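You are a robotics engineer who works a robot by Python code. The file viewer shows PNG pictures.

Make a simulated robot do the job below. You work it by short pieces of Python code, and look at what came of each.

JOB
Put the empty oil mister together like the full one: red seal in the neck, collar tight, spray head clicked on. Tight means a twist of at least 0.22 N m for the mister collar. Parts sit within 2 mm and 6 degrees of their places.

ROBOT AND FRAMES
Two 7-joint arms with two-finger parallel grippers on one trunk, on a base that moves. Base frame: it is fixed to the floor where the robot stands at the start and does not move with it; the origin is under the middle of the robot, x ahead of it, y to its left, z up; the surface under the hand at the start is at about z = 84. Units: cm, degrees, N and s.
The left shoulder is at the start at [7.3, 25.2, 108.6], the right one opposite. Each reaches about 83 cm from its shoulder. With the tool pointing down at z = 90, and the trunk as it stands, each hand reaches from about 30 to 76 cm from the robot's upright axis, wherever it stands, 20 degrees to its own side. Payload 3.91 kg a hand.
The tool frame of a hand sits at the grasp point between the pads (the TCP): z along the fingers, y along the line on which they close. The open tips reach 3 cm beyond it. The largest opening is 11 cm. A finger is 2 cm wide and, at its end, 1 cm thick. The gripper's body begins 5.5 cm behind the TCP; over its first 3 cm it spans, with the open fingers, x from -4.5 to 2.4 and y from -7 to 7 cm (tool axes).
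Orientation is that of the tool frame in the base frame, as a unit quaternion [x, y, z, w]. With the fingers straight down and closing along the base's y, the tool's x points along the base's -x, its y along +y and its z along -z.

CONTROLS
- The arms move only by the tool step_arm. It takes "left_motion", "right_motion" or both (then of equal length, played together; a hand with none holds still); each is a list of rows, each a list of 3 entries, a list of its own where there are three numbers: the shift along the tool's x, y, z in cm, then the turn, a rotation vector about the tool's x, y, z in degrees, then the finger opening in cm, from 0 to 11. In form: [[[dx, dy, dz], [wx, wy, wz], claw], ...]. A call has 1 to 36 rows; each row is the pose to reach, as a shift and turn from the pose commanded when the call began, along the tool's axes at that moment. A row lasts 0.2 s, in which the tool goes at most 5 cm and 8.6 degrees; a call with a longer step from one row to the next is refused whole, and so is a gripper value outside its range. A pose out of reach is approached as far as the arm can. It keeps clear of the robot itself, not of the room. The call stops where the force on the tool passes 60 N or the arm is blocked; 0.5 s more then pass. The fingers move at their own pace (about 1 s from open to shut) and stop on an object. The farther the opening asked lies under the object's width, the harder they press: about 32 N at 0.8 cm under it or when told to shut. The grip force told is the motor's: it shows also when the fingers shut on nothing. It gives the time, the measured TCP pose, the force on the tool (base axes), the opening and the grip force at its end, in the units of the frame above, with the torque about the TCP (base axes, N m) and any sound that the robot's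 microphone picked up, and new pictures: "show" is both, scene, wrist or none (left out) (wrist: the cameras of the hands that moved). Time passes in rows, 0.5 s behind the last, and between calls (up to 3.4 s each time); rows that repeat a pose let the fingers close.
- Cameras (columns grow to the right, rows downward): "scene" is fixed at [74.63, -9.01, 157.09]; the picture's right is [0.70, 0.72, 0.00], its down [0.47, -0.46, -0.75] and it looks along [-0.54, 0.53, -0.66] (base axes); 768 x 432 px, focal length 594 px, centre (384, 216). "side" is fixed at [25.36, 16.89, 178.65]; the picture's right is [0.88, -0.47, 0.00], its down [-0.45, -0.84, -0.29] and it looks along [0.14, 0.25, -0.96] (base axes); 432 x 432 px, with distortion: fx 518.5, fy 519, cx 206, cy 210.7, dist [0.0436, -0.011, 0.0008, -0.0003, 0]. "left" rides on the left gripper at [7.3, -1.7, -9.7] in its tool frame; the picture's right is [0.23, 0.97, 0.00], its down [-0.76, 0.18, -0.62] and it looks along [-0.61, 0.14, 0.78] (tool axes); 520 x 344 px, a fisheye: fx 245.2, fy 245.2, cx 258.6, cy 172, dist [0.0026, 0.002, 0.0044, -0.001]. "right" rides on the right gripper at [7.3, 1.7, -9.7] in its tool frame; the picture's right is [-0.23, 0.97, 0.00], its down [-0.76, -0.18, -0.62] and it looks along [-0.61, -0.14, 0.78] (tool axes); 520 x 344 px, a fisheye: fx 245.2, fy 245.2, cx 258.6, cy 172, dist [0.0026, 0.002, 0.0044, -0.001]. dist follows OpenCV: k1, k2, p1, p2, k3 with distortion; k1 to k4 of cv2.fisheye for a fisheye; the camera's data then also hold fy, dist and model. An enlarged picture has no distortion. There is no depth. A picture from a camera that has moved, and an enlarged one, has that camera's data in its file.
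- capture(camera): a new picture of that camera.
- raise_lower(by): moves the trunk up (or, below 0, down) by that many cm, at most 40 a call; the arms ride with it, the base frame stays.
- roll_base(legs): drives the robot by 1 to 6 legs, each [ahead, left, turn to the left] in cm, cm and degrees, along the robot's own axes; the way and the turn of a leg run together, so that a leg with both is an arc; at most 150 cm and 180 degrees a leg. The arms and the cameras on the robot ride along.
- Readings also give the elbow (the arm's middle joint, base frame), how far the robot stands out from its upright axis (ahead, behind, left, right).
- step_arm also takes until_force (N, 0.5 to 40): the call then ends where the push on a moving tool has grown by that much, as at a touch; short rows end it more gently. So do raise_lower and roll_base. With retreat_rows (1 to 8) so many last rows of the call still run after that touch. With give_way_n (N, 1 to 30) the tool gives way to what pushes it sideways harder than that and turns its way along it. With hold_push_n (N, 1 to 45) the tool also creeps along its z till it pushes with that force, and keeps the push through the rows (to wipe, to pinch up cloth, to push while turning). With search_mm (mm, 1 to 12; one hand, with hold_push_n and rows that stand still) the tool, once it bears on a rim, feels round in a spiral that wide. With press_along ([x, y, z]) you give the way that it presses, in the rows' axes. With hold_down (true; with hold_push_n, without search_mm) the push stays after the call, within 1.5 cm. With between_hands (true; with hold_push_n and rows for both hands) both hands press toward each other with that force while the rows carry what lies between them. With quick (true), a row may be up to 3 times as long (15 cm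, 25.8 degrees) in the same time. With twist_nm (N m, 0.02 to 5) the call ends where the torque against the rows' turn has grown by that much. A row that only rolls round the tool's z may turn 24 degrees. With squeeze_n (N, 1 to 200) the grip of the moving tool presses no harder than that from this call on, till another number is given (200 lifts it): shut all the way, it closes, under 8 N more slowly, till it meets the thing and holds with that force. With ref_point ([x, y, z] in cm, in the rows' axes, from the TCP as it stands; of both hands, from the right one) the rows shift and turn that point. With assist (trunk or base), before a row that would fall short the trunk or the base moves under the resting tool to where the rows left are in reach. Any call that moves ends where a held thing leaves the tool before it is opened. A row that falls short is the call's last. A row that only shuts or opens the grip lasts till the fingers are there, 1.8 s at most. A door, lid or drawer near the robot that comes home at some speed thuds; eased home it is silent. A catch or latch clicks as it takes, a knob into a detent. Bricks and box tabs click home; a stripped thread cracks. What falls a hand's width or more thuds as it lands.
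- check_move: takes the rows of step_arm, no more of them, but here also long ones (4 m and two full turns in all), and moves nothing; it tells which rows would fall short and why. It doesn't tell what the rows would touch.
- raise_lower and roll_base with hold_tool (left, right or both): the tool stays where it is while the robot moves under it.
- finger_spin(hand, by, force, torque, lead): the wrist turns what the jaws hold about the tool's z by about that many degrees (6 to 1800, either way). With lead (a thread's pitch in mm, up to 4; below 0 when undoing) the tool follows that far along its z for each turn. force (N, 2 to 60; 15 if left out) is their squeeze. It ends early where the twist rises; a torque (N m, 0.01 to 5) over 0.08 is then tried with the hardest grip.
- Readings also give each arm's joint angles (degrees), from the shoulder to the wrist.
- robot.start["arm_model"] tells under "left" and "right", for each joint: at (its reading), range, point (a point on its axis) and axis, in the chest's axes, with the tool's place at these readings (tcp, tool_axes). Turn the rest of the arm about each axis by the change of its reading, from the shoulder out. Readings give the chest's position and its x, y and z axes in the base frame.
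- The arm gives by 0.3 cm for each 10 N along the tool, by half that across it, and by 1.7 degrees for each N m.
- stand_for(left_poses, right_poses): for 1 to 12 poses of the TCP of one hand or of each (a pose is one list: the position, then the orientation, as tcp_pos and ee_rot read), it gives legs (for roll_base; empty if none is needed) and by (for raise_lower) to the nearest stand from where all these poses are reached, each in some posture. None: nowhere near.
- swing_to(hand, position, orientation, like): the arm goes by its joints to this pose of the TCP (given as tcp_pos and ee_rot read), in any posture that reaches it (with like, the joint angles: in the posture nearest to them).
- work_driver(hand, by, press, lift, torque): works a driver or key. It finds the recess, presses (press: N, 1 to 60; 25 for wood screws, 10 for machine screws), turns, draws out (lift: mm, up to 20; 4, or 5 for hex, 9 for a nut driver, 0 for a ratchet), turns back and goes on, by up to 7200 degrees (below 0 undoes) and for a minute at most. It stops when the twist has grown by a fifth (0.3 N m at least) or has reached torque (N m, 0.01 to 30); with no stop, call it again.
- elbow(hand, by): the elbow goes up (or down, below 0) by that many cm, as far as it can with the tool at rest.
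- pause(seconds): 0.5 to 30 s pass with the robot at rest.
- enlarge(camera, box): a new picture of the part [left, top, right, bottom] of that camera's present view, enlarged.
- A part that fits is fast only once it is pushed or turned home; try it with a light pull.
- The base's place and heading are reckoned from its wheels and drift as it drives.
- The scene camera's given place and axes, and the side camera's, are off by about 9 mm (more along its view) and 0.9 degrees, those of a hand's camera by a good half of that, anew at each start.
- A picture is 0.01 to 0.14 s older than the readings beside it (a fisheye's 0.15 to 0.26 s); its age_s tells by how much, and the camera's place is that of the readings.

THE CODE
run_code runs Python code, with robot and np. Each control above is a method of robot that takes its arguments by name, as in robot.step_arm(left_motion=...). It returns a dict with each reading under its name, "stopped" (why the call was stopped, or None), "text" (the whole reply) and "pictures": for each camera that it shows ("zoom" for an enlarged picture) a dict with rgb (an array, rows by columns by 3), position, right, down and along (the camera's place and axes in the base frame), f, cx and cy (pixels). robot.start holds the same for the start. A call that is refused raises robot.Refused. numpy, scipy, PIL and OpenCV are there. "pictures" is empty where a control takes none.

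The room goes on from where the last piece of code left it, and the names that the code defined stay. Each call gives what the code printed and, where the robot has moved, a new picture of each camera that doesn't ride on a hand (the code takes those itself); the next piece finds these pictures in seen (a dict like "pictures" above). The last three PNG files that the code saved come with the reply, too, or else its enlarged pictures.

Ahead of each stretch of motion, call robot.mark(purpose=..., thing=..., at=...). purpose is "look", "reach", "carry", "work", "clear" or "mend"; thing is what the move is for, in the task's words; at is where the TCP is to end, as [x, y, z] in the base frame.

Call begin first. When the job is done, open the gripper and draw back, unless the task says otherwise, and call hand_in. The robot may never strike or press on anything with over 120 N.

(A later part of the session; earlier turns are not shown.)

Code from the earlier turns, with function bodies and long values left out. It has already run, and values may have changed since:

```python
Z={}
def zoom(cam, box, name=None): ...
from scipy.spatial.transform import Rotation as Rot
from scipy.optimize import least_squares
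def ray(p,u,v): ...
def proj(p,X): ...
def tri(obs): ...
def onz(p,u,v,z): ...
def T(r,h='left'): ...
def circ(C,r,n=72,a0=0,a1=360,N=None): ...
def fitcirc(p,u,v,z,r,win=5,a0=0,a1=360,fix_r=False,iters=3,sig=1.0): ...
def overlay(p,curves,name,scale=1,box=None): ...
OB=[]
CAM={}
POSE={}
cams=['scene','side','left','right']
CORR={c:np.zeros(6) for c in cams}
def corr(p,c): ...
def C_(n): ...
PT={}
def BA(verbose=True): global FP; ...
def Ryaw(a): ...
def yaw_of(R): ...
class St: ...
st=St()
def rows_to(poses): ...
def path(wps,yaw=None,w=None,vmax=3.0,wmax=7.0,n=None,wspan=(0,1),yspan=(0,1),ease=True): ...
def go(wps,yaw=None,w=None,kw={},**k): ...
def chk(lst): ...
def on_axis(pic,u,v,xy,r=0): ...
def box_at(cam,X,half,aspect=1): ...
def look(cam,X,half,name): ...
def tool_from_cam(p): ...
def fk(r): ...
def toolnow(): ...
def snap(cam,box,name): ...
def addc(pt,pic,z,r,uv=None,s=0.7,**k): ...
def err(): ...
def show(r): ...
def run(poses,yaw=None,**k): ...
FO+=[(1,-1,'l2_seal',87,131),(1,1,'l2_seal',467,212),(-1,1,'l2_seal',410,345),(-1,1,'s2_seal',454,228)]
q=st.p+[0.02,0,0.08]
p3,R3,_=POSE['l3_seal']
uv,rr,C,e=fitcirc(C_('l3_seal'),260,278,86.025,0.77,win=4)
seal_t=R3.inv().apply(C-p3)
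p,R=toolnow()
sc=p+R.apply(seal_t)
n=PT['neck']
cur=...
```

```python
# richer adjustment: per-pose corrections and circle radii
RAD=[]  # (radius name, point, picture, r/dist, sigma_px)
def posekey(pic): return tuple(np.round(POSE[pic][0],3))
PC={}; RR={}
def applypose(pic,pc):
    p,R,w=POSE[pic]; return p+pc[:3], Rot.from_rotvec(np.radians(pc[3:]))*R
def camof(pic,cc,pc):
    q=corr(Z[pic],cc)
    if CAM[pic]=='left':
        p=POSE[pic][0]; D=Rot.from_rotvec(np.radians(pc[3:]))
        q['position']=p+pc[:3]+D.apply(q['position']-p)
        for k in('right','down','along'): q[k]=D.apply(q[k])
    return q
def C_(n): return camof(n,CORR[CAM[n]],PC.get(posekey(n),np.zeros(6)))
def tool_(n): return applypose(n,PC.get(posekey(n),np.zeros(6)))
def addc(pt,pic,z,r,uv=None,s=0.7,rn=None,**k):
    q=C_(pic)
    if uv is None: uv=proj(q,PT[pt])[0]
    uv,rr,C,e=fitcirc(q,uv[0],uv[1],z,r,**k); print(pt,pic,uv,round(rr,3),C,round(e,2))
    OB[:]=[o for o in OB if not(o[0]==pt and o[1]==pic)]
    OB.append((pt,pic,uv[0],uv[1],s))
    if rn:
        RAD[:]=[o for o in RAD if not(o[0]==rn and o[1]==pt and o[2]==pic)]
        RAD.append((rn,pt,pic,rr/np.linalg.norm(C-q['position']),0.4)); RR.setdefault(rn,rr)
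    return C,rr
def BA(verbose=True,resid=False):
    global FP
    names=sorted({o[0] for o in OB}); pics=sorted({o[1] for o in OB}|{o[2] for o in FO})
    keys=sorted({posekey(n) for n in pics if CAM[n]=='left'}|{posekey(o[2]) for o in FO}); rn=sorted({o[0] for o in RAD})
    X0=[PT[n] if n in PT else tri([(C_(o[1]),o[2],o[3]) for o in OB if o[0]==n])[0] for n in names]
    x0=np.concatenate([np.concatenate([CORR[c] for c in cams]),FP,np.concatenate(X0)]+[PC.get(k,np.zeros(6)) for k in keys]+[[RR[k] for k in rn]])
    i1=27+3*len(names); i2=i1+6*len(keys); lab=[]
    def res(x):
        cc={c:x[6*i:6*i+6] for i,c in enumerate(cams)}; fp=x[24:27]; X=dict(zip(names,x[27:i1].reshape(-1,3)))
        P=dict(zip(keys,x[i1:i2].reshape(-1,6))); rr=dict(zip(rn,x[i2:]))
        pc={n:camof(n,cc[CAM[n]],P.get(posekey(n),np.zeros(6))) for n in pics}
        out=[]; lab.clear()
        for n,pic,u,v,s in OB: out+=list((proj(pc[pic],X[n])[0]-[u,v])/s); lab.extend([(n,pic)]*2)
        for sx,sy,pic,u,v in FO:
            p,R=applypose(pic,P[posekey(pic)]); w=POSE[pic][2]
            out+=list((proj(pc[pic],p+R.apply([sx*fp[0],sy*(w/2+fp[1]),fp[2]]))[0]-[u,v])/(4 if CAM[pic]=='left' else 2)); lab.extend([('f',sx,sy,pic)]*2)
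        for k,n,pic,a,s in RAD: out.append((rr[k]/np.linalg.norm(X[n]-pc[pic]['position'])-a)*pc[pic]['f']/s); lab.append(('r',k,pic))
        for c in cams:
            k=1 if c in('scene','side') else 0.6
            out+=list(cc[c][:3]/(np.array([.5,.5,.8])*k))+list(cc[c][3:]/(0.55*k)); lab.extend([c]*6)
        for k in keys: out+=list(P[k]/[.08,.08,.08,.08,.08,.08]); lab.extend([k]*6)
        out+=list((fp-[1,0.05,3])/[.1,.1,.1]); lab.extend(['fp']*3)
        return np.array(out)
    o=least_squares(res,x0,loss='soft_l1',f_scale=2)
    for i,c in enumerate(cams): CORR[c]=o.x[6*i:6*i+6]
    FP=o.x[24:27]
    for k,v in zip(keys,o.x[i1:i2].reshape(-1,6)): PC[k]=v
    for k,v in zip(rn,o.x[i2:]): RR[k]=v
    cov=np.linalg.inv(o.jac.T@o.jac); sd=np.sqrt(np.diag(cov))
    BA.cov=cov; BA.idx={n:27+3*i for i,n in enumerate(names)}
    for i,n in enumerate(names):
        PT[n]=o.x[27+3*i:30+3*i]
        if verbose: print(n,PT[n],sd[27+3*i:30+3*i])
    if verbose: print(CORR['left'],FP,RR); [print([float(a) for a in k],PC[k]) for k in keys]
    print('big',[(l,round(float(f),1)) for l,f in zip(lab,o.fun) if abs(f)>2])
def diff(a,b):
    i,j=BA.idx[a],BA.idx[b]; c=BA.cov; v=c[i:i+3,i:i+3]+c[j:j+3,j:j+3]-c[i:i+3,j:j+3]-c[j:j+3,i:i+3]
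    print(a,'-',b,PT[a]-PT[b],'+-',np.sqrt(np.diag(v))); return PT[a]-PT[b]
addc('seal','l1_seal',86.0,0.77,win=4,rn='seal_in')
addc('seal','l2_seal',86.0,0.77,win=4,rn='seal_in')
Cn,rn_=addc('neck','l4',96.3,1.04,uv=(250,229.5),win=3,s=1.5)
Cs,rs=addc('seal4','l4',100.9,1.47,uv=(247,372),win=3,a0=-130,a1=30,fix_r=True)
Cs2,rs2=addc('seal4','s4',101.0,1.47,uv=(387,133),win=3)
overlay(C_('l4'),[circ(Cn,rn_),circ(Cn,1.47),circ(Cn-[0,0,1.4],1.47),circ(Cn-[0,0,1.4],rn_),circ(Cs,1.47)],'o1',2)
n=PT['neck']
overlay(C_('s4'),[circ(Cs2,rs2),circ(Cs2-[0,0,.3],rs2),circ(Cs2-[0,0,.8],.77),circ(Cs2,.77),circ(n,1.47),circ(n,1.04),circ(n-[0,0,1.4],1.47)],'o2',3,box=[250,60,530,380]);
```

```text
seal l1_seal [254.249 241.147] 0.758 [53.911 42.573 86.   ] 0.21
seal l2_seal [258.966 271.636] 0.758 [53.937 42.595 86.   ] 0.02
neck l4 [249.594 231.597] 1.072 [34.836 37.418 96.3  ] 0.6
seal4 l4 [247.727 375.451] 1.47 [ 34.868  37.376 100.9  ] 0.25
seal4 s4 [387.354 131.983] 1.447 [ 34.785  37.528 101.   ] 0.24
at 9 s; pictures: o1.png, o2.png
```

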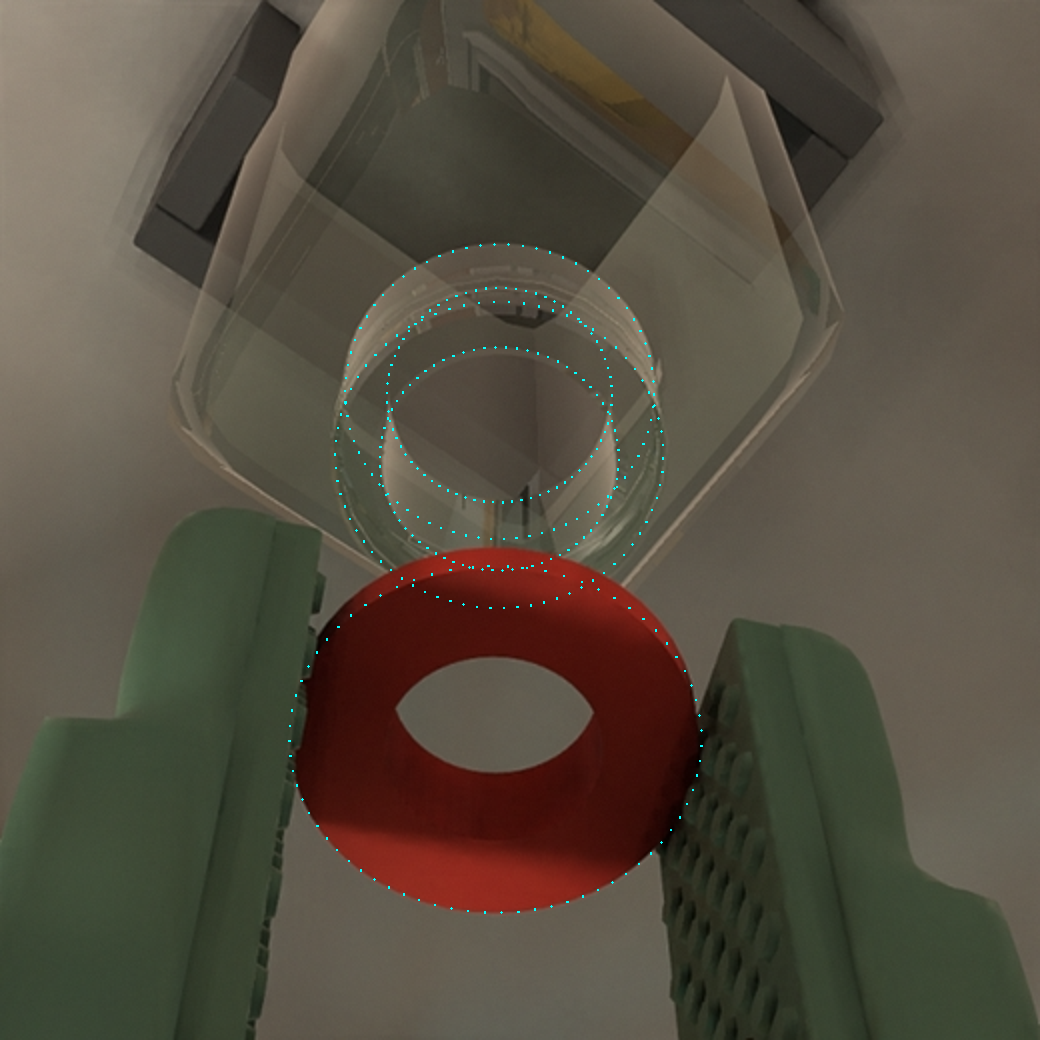

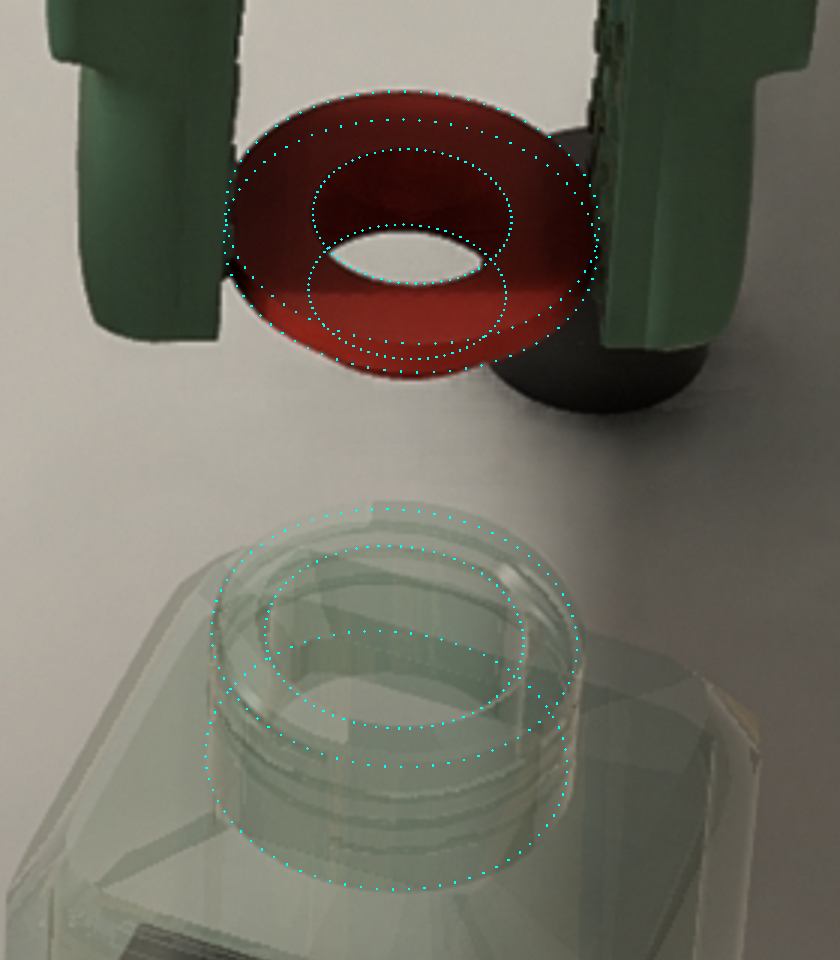

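```python
FO+=[(-1,-1,'s4',323,173.3),(-1,1,'s4',451,175.3),(1,-1,'l4',160.5,264.5),(1,1,'l4',367,309.5)]
OB[:]=[o for o in OB if not(o[0]=='neck' and o[1]=='s_bottle')]
OB.append(('neck','s4',382.7,272,1.0))
BA()
diff('neck','seal4')
p,R=tool_('l4'); print(p, R.inv().apply(PT['seal4']-p))
n=PT['neck']
look('scene',n+[0,0,-0.5],14,'s4n')
im=overlay(C_('s4n'),[circ(n,1.47),circ(n,1.07),circ(n-[0,0,1.4],1.47),circ(n-[0,0,1.4],1.07)],'o2',2)
```

```text
cloth [26.693 64.268 84.064] [0.096 0.167 0.243]
collar [43.886 45.109 87.291] [0.053 0.058 0.126]
fullhead [ 54.183  25.088 100.65 ] [0.156 0.116 0.271]
head [25.957 50.635 87.031] [0.077 0.103 0.184]
matc [15.971 54.492 85.061] [0.114 0.169 0.274]
neck [34.797 37.577 96.361] [0.055 0.06  0.12 ]
seal [53.929 42.576 85.959] [0.059 0.055 0.124]
seal4 [ 34.788  37.508 100.999] [0.053 0.057 0.115]
stem [42.591 52.753 98.929] [0.06  0.075 0.131]
[-0.042 -0.281  0.385 -0.347 -0.166 -0.127] [0.952 0.068 2.954] {'seal_in': np.float64(0.7635967309440419)}
[28.749, 36.966, 120.509] [ 0.032 -0.037  0.061 -0.026 -0.029 -0.01 ]
[34.691, 37.537, 103.4] [-0.003  0.077 -0.043  0.022 -0.011 -0.002]
[53.895, 42.599, 88.447] [-0.014 -0.027 -0.028 -0.005  0.002  0.   ]
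[53.99, 42.71, 92.435] [ 0.009 -0.006  0.023  0.002 -0.006  0.003]
big []
neck - seal4 [ 0.009  0.07  -4.638] +- [0.028 0.029 0.038]
[ 34.688  37.614 103.357] [-0.151  0.     2.357]
at 9 s; pictures: s4n.png, o2.png
```

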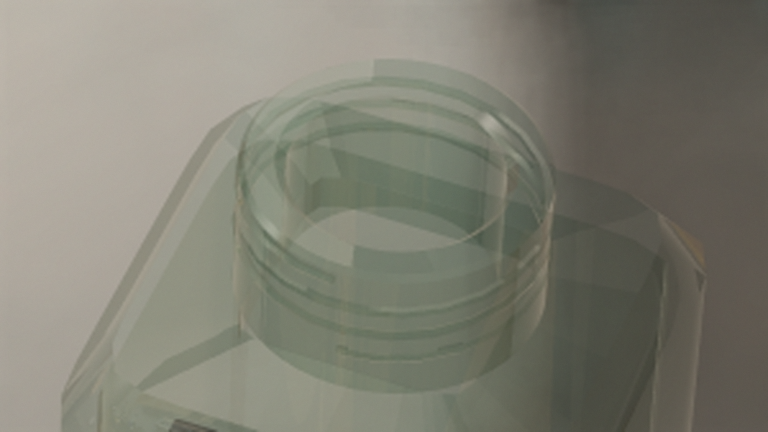

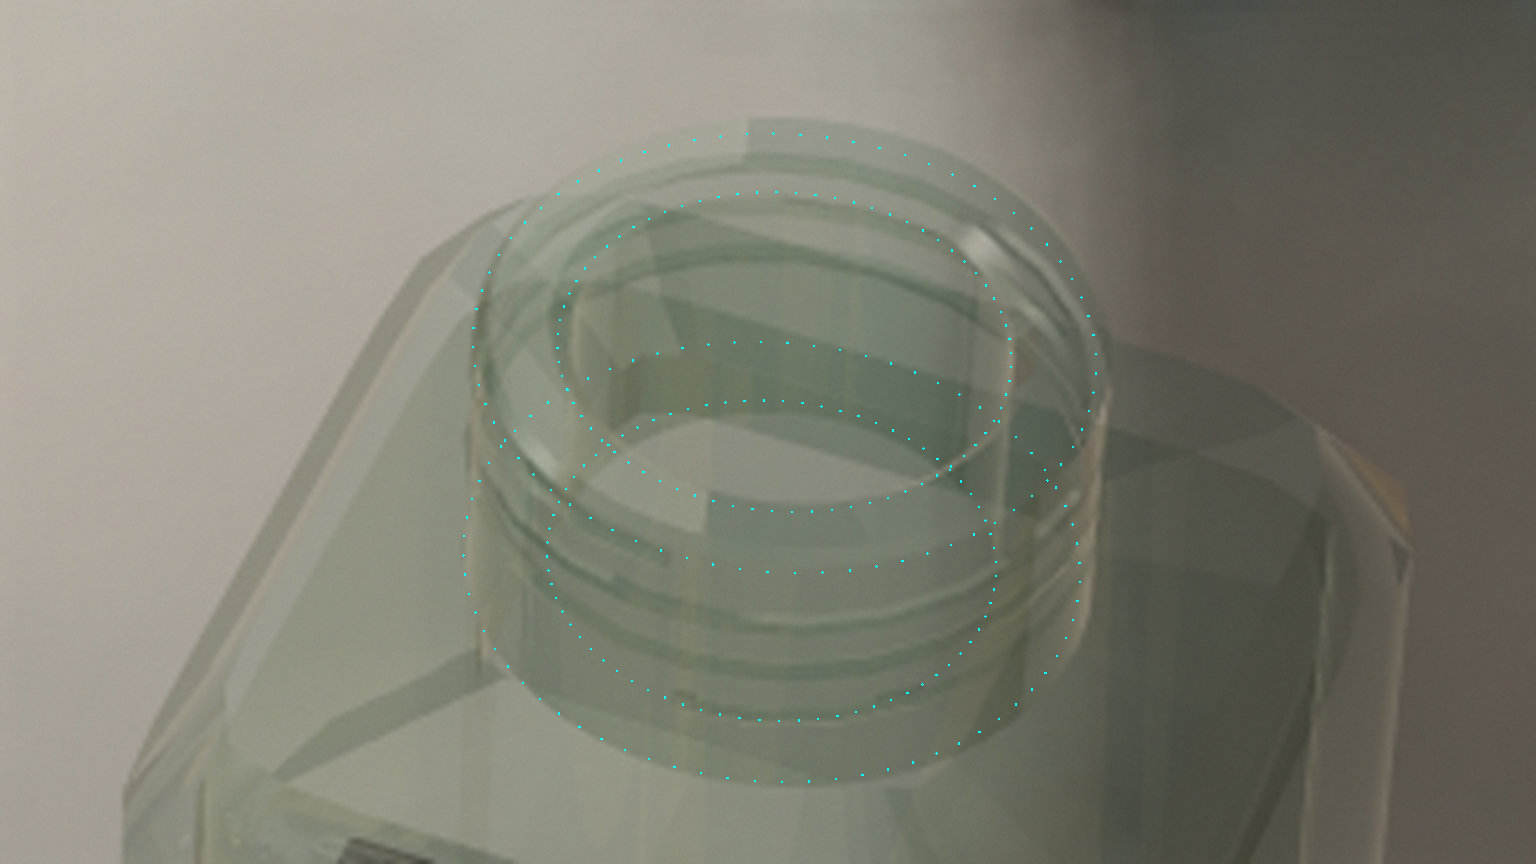

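```python
uv=proj(C_('s4n'),PT['neck'])[0]+[2,-6]
OB[:]=[o for o in OB if not(o[0]=='neck' and o[1]=='s4')]
OB.append(('neck','s4n',uv[0],uv[1],2.0))
BA(False); d=diff('neck','seal4'); print(PT['neck'])
r=go([st.p+d+[0,0,0.85+0.3]],vmax=1.5)
look('left',PT['neck']+[0,0,0.5],50,'l5')
look('scene',PT['neck']+[0,0,0.5],20,'s5');
```

```text
big []
neck - seal4 [-0.01   0.083 -4.584] +- [0.026 0.027 0.035]
[34.781 37.584 96.421]
t 10.6 tool [34.778 37.822 99.987] cmd [34.77  37.733 99.866] read [34.7, 37.75, 100.0] yaw -44.98 z [-0.002 -0.002 -1.   ] 
  F [0.1, 0.3, 0.5] M [-0.02, 0.0, 0.01] w 2.82 g 12.0 stopped None
  joints [30.3, 107.5, 12.9, 131.5, 111.4, -87.4, -1.8] elbow [10.47, 56.59, 119.0]
  > left joints allow a turn about the tool's z of: [170.0, -190.0]
at 11 s; pictures: scene, side, l5.png, s5.png
```

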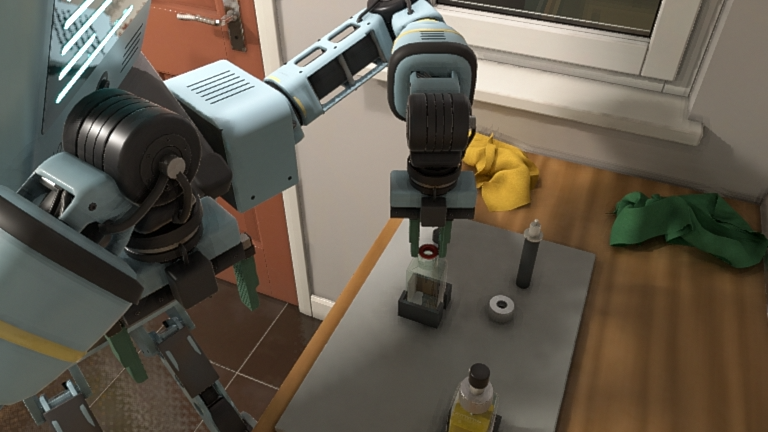

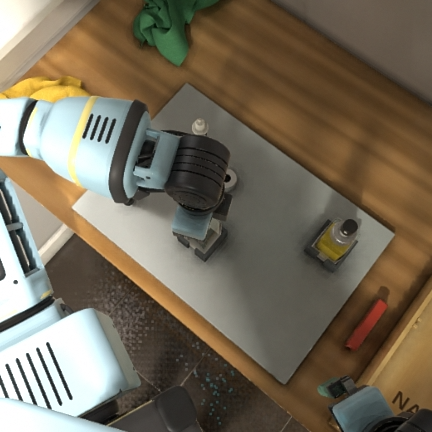

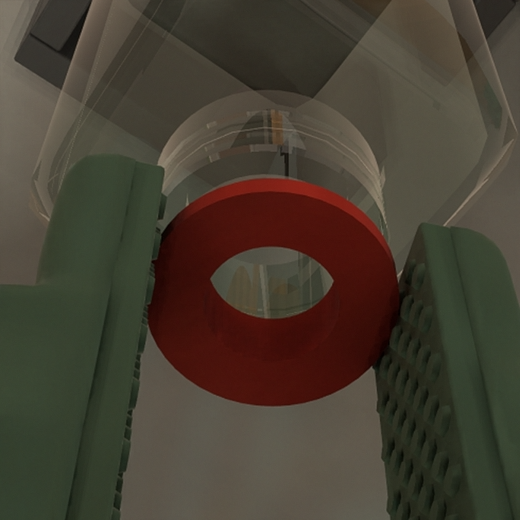

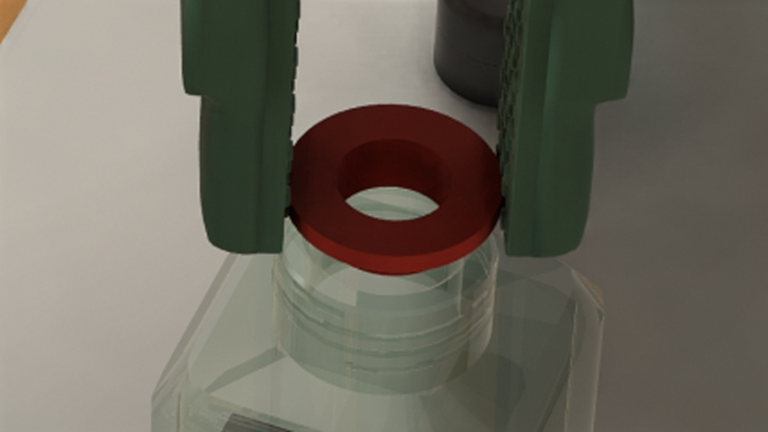

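```python
p,R=tool_('l5'); PT['seal5']=p+R.apply([-0.15,0,2.357])
Cs,_=addc('seal5','l5',PT['seal5'][2],1.455,win=5,a0=-130,a1=30,fix_r=True)
Cs2,rs2=addc('seal5','s5',PT['seal5'][2],1.455,uv=(395,179),win=4,s=1.2)
n=PT['neck']; PT['neckb']=n-[0,0,1.47]
Cb,_=addc('neckb','l5',n[2]-1.47,1.47,win=6,a0=85,a1=205,fix_r=True,s=1.5)
addc('neckb','l4',n[2]-1.47,1.47,win=5,a0=85,a1=205,fix_r=True,s=1.5)
addc('neckb','s4n',n[2]-1.47,1.47,win=6,a0=-110,a1=10,fix_r=True,s=2.5)
FO+=[(-1,-1,'s5',282,252.5),(-1,1,'s5',506,255),(1,-1,'l5',165,169),(1,1,'l5',420,223)]
BA(); diff('neck','seal5'); diff('neckb','seal5')
n=PT['neck']; s=PT['seal5']; b=PT['neckb']
cur=[circ(s,1.455),circ(s,.76),circ(n,1.47),circ(b,1.47)]
overlay(C_('l5'),cur,'o1',2); overlay(C_('s5'),cur,'o2',2);
```

```text
seal5 l5 [272.183 305.7  ] 1.455 [34.889 37.705 97.63 ] 0.23
seal5 s5 [394.043 179.355] 1.451 [34.923 37.548 97.63 ] 0.21
neckb l5 [267.401 195.816] 1.47 [34.886 37.62  94.951] 0.43
neckb l4 [249.813 198.997] 1.47 [34.778 37.542 94.951] 0.25
neckb s4n [389.087 282.564] 1.47 [34.841 37.578 94.951] 0.26
cloth [26.692 64.294 84.108] [0.092 0.164 0.242]
collar [43.877 45.13  87.313] [0.049 0.055 0.124]
fullhead [ 54.173  25.109 100.651] [0.154 0.114 0.269]
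head [25.954 50.662 87.072] [0.072 0.099 0.183]
matc [15.969 54.522 85.114] [0.109 0.165 0.272]
neck [34.787 37.607 96.454] [0.047 0.051 0.114]
neckb [34.82  37.59  94.972] [0.048 0.052 0.115]
seal [53.916 42.591 85.974] [0.056 0.053 0.122]
seal4 [ 34.803  37.525 101.037] [0.047 0.05  0.111]
seal5 [34.863 37.646 97.565] [0.047 0.05  0.112]
stem [42.596 52.773 98.949] [0.058 0.073 0.129]
[-0.048 -0.273  0.381 -0.315 -0.144 -0.088] [0.951 0.071 2.954] {'seal_in': np.float64(0.7633948590311114)}
[28.749, 36.966, 120.509] [ 0.05  -0.02   0.083 -0.038 -0.027 -0.017]
[34.691, 37.537, 103.4] [ 0.016  0.092 -0.009  0.034 -0.027 -0.003]
[34.778, 37.822, 99.987] [-0.024 -0.061 -0.068 -0.001  0.001  0.   ]
[53.895, 42.599, 88.447] [-0.022 -0.012 -0.02  -0.004  0.003  0.001]
[53.99, 42.71, 92.435] [ 0.004  0.006  0.029  0.003 -0.006  0.003]
big []
neck - seal5 [-0.076 -0.039 -1.11 ] +- [0.028 0.03  0.039]
neckb - seal5 [-0.043 -0.056 -2.593] +- [0.021 0.02  0.031]
at 11 s; pictures: o1.png, o2.png
```

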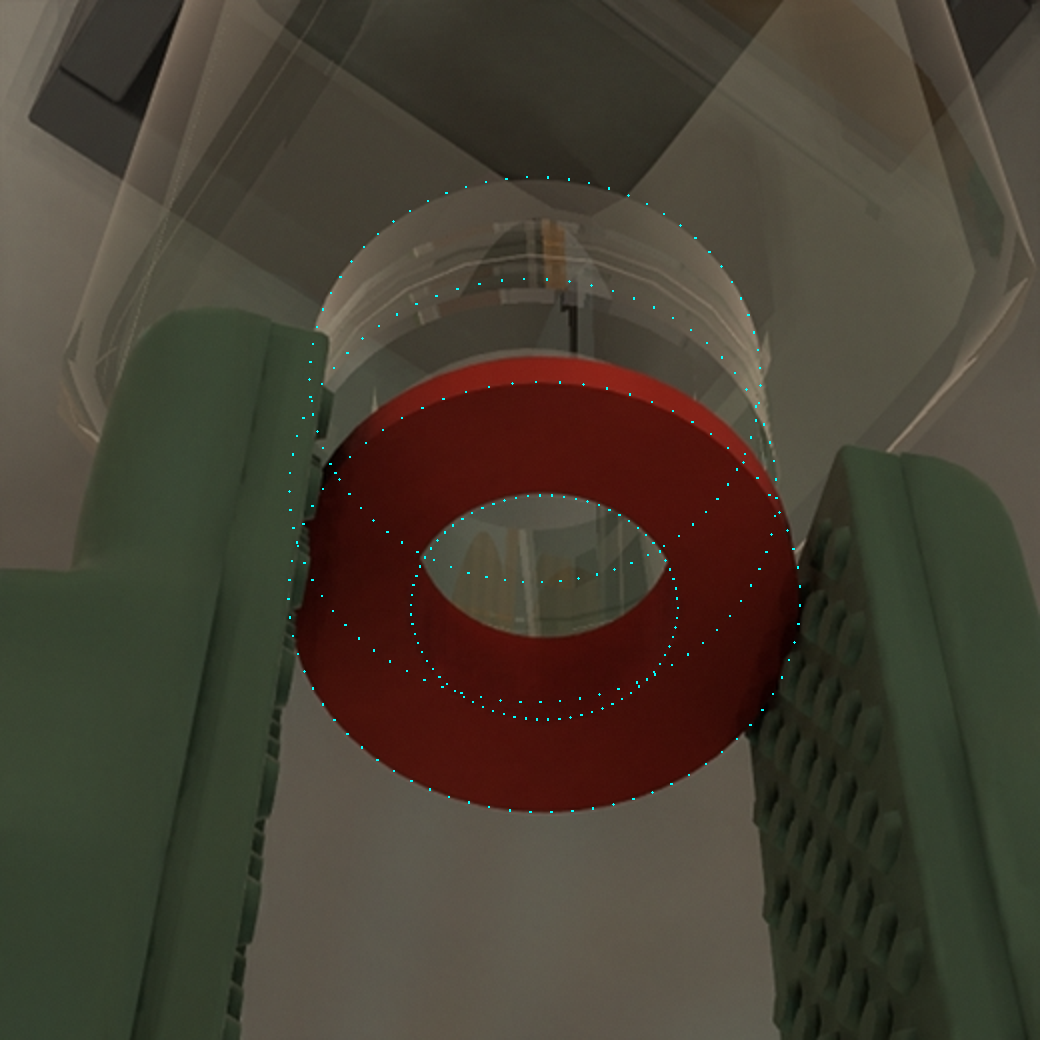

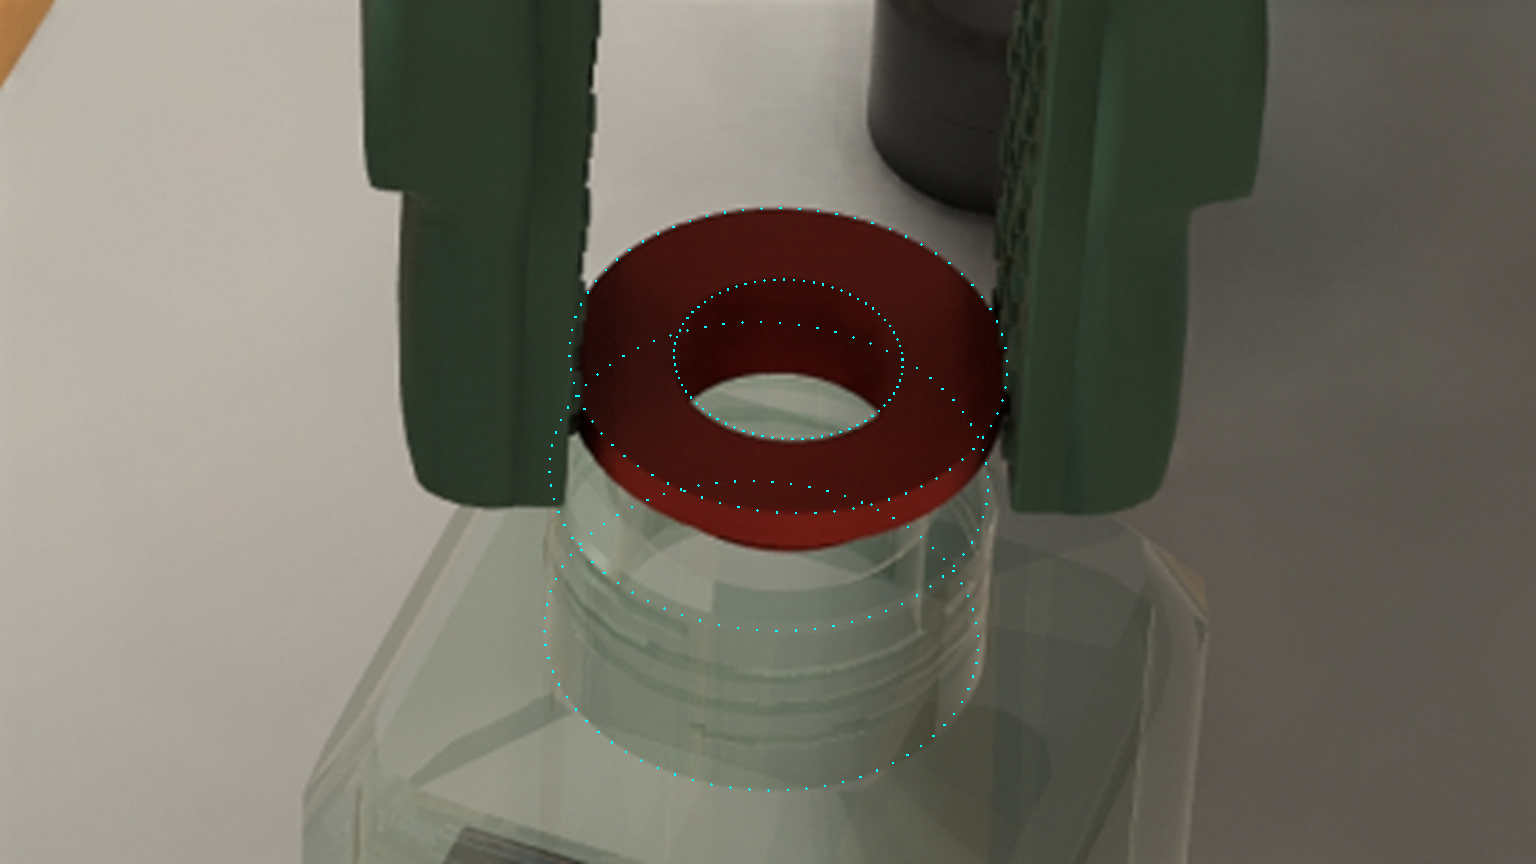

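```python
q=st.p+[-0.05,-0.04,0]
poses=[(q-[0,0,dz],st.R,0.0) for dz in (0.1,0.3,0.5,0.65,0.8,0.92,1.04)]
cmdR=st.R
r=run(poses,until_force=5)
look('left',PT['neck']+[0,0,0.5],50,'l6')
look('scene',PT['neck']+[0,0,0.5],20,'s6');
```

```text
t 12.1 tool [34.684 37.811 99.608] cmd [34.684 37.811 99.608] read [34.59, 37.6, 99.65] yaw -45.03 z [-0.003 -0.002 -1.   ] 
  F [-0.1, 0.1, 0.3] M [0.0, -0.01, 0.03] w 2.82 g 12.6 stopped stopped in row 5 (left hand): the force on the tool changed by as much as was asked; the commanded pose now lies on the row's line, as far along as the tool got
  joints [30.1, 107.3, 12.6, 131.9, 110.8, -87.0, -1.5] elbow [10.53, 56.45, 119.01]
  > left joints allow a turn about the tool's z of: [170.0, -190.0]
  > stopped in row 5 (left hand): the force on the tool changed by as much as was asked; the commanded pose now lies on the row's line, as far along as the tool got
at 12 s; pictures: scene, side, l6.png, s6.png
```

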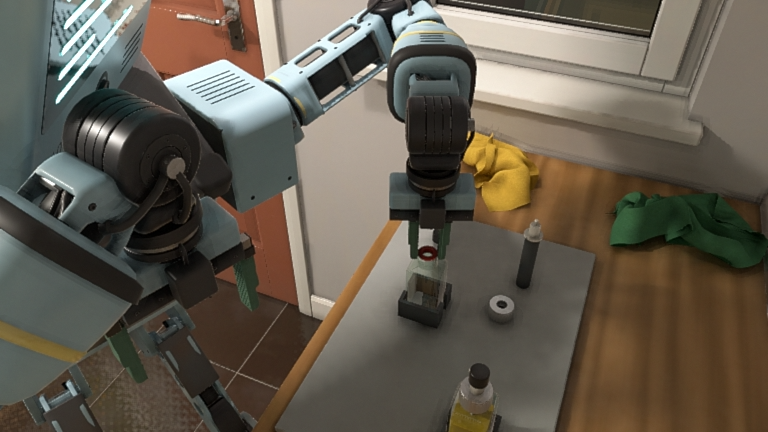

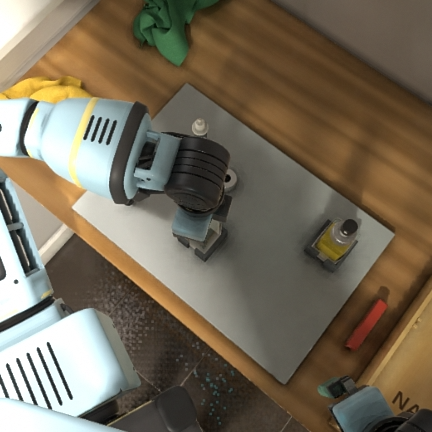

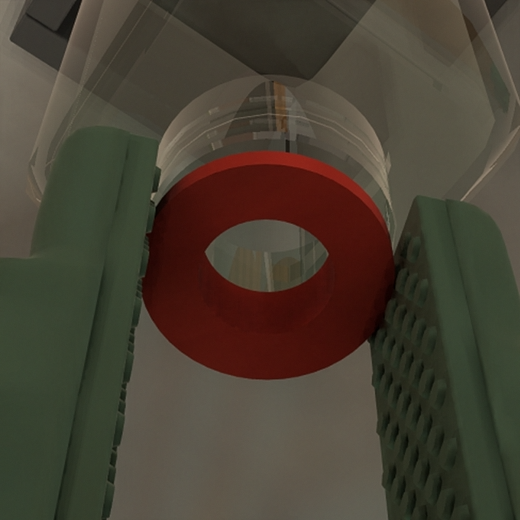

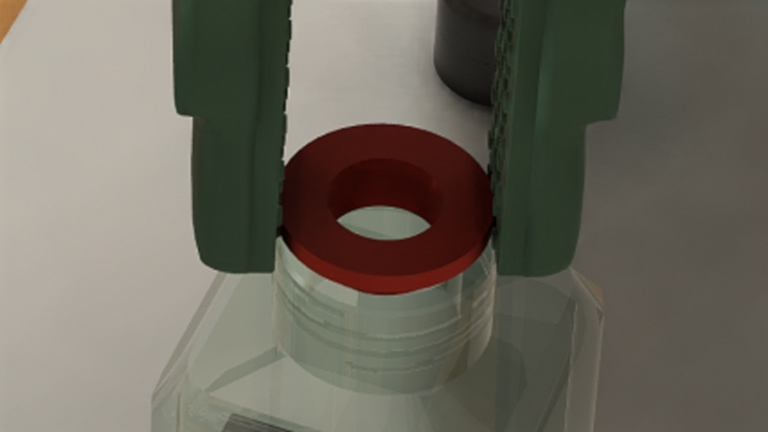

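```python
p,R=tool_('l6'); PT['seal6']=p+R.apply([-0.15,0,2.357])
Cs,_=addc('seal6','l6',PT['seal6'][2],1.455,uv=(267,279),win=5,a0=-130,a1=30,fix_r=True)
Cs2,rs2=addc('seal6','s6',PT['seal6'][2],1.455,uv=(386,199),win=4,s=1.2)
n=PT['neck']
Cb,_=addc('neckb','l6',PT['neckb'][2],1.47,uv=(271,182),win=6,a0=85,a1=205,fix_r=True,s=1.5)
addc('neckb','s6',PT['neckb'][2],1.47,win=4,a0=-110,a1=10,fix_r=True,s=2.5)
addc('neckb','s5',PT['neckb'][2],1.47,win=4,a0=-110,a1=10,fix_r=True,s=2.5)
FO+=[(-1,-1,'s6',274,272),(-1,1,'s6',497,275),(1,-1,'l6',158,141),(1,1,'l6',415,196)]
BA(False); diff('neck','seal6'); diff('neckb','seal6')
p,R=tool_('l6'); print(R.inv().apply(PT['seal6']-p))
n=PT['neck']; s=PT['seal6']; b=PT['neckb']
cur=[circ(s,1.455),circ(s-[0,0,.85],1.0),circ(n,1.47),circ(n,1.07),circ(b,1.47)]
overlay(C_('l6'),cur,'o1',2); overlay(C_('s6'),cur,'o2',2);
```

```text
seal6 l6 [266.988 278.799] 1.455 [34.795 37.697 97.251] 0.24
seal6 s6 [385.679 198.923] 1.452 [34.829 37.537 97.251] 0.25
neckb l6 [270.231 182.423] 1.47 [34.832 37.714 94.972] 0.38
neckb s6 [381.592 317.029] 1.47 [34.831 37.599 94.972] 0.24
neckb s5 [381.747 316.99 ] 1.47 [34.832 37.601 94.972] 0.22
big []
neck - seal6 [-0.016  0.037 -0.756] +- [0.027 0.03  0.039]
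neckb - seal6 [ 0.02   0.026 -2.241] +- [0.018 0.018 0.027]
[-0.155  0.005  2.35 ]
at 12 s; pictures: o1.png, o2.png
```

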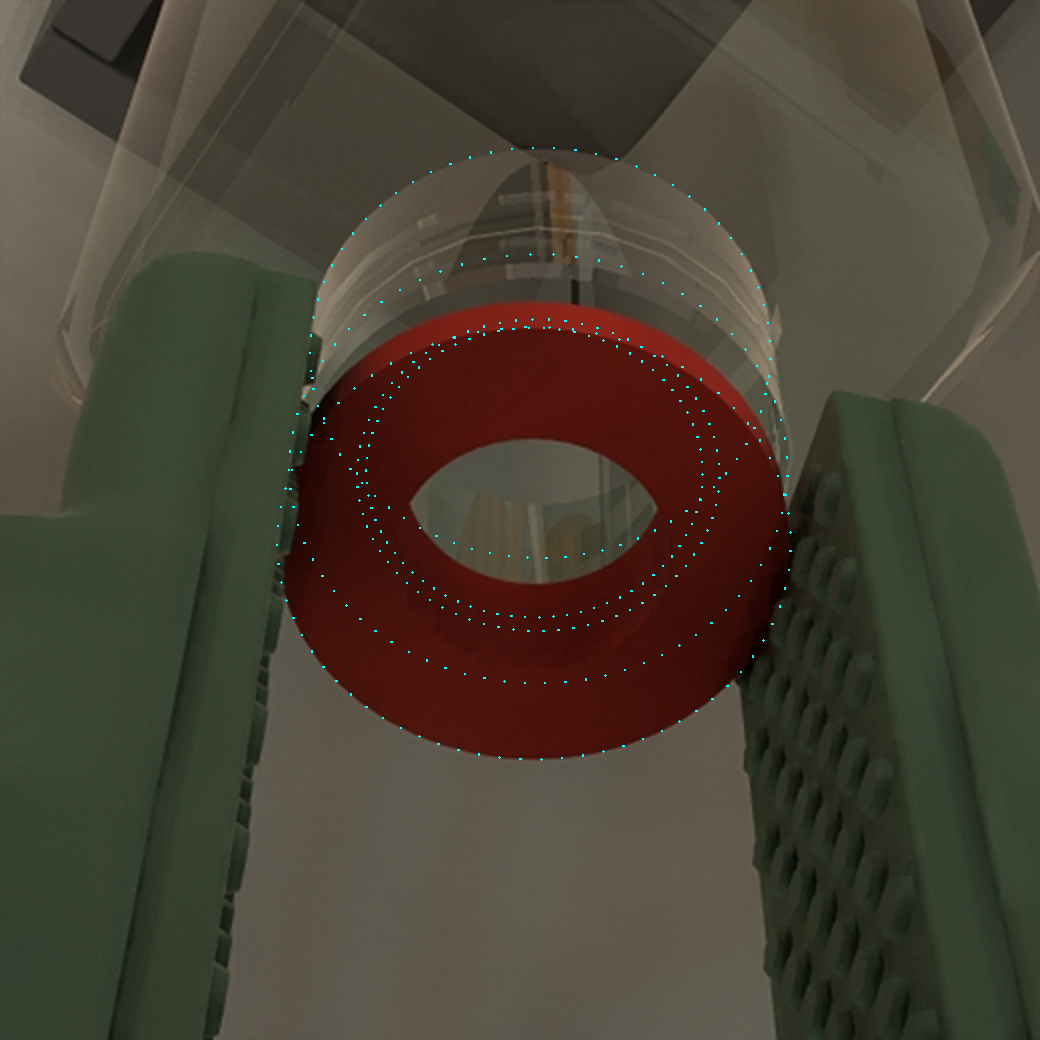

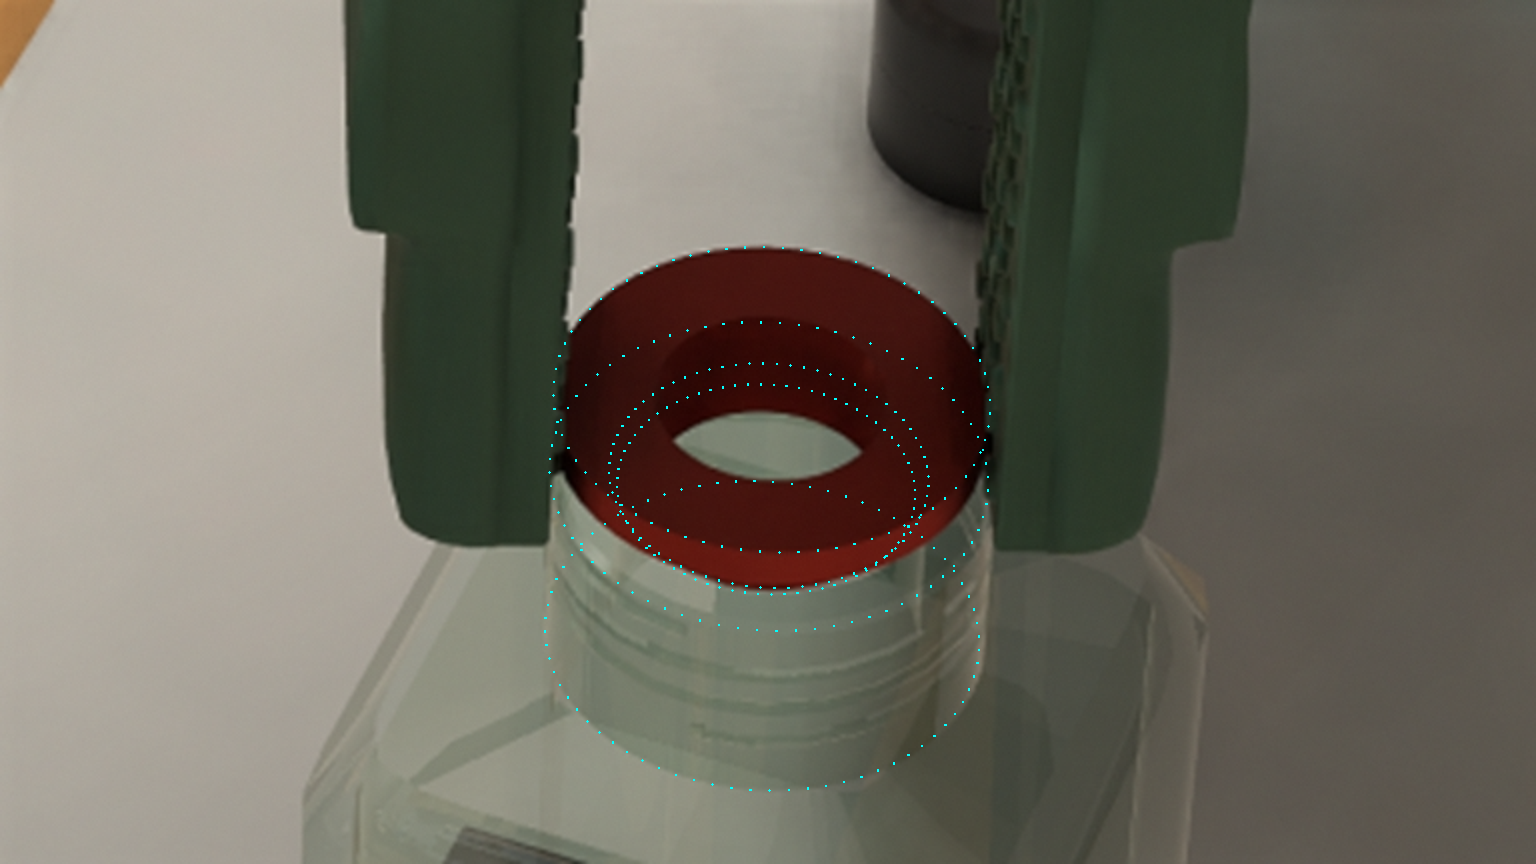

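```python
st.R=cmdR; st.yaw=-45
q=st.p+[0.01,0.02,-0.14]
r=run([(q,st.R,0.0),(q,st.R,3.3),(q,st.R,3.8)])
look('left',PT['neck']+[0,0,0.5],50,'l7')
look('scene',PT['neck']+[0,0,0.5],20,'s7');
```

```text
t 13.0 tool [34.68  37.849 99.622] cmd [34.694 37.831 99.468] read [34.6, 37.66, 99.58] yaw -44.95 z [-0.001 -0.002 -1.   ] 
  F [-0.3, 0.9, 0.0] M [-0.02, 0.03, -0.04] w 3.8 g 0.1 stopped None
  joints [30.0, 107.2, 12.5, 132.0, 110.6, -86.9, -1.5] elbow [10.53, 56.45, 119.01]
  > left joints allow a turn about the tool's z of: [170.0, -190.0]
at 13 s; pictures: scene, side, l7.png, s7.png
```

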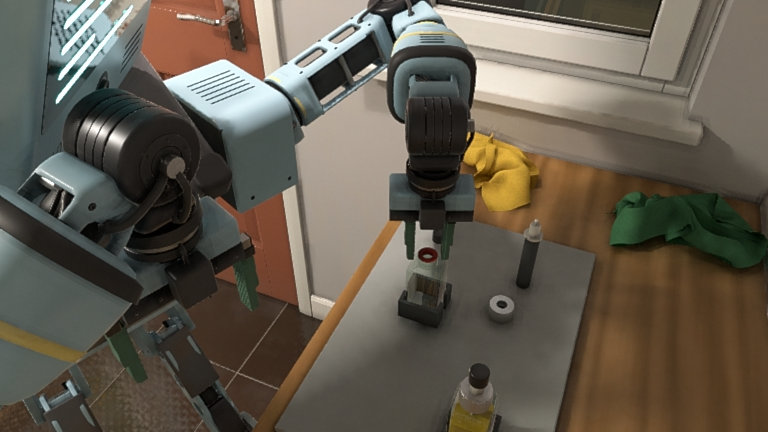

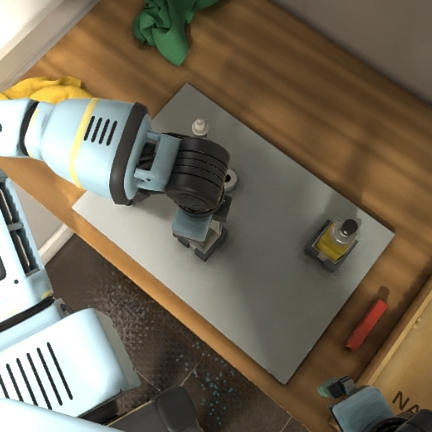

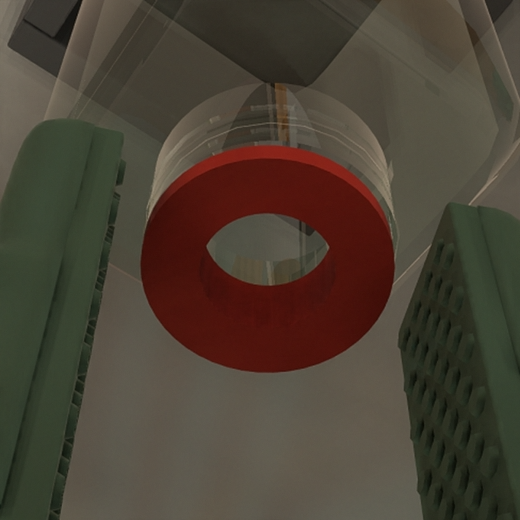

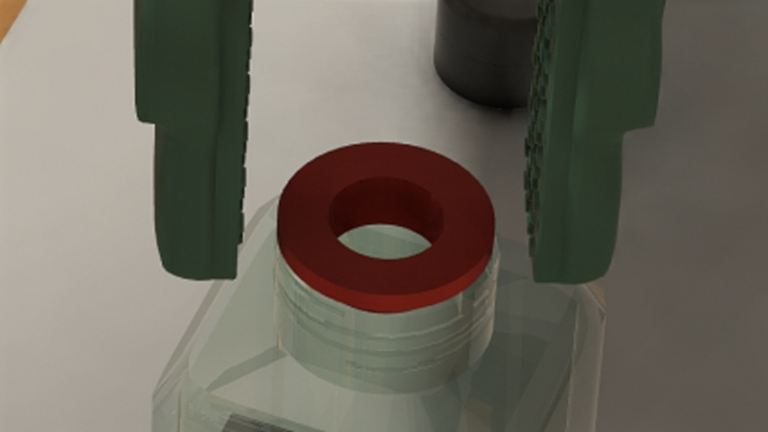

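```python
PT['seal7']=PT['neck']+[0,0,0.35]
Cs,_=addc('seal7','l7',PT['seal7'][2],1.455,uv=(268,271),win=5)
Cs2,rs2=addc('seal7','s7',PT['seal7'][2],1.455,uv=(386,218),win=4,s=1.2)
Cb,_=addc('neckb','l7',PT['neckb'][2],1.47,uv=(273,190),win=6,a0=85,a1=205,fix_r=True,s=1.5)
addc('neckb','s7',PT['neckb'][2],1.47,win=4,a0=-110,a1=10,fix_r=True,s=2.5)
FO+=[(-1,-1,'s7',236,278),(-1,1,'s7',534,281),(1,-1,'l7',123,132),(1,1,'l7',450,202),(-1,1,'l7',398,335)]
BA(False); diff('neck','seal7'); diff('neckb','seal7')
n=PT['neck']; s=PT['seal7']; b=PT['neckb']; print(s)
cur=[circ(s,1.455),circ(s-[0,0,.3],1.455),circ(s,.76),circ(s-[0,0,.85],.76),circ(b,1.47)]
overlay(C_('l7'),cur,'o1',2); overlay(C_('s7'),cur,'o2',2)
look('scene',s,10,'s7b');
```

```text
seal7 l7 [267.68  272.534] 1.491 [34.977 37.632 96.814] 0.17
seal7 s7 [386.059 217.866] 1.461 [34.776 37.652 96.814] 0.16
neckb l7 [271.547 189.011] 1.47 [34.93  37.716 94.979] 0.47
neckb s7 [382.971 316.511] 1.47 [34.83  37.65  94.979] 0.23
big [(('f', 1, -1, 'l7'), -2.0), (('f', -1, 1, 'l7'), 2.1)]
neck - seal7 [-0.045  0.047 -0.429] +- [0.027 0.03  0.039]
neckb - seal7 [-0.005  0.041 -1.91 ] +- [0.017 0.017 0.025]
[34.83  37.611 96.918]
at 13 s; pictures: o1.png, o2.png, s7b.png
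```

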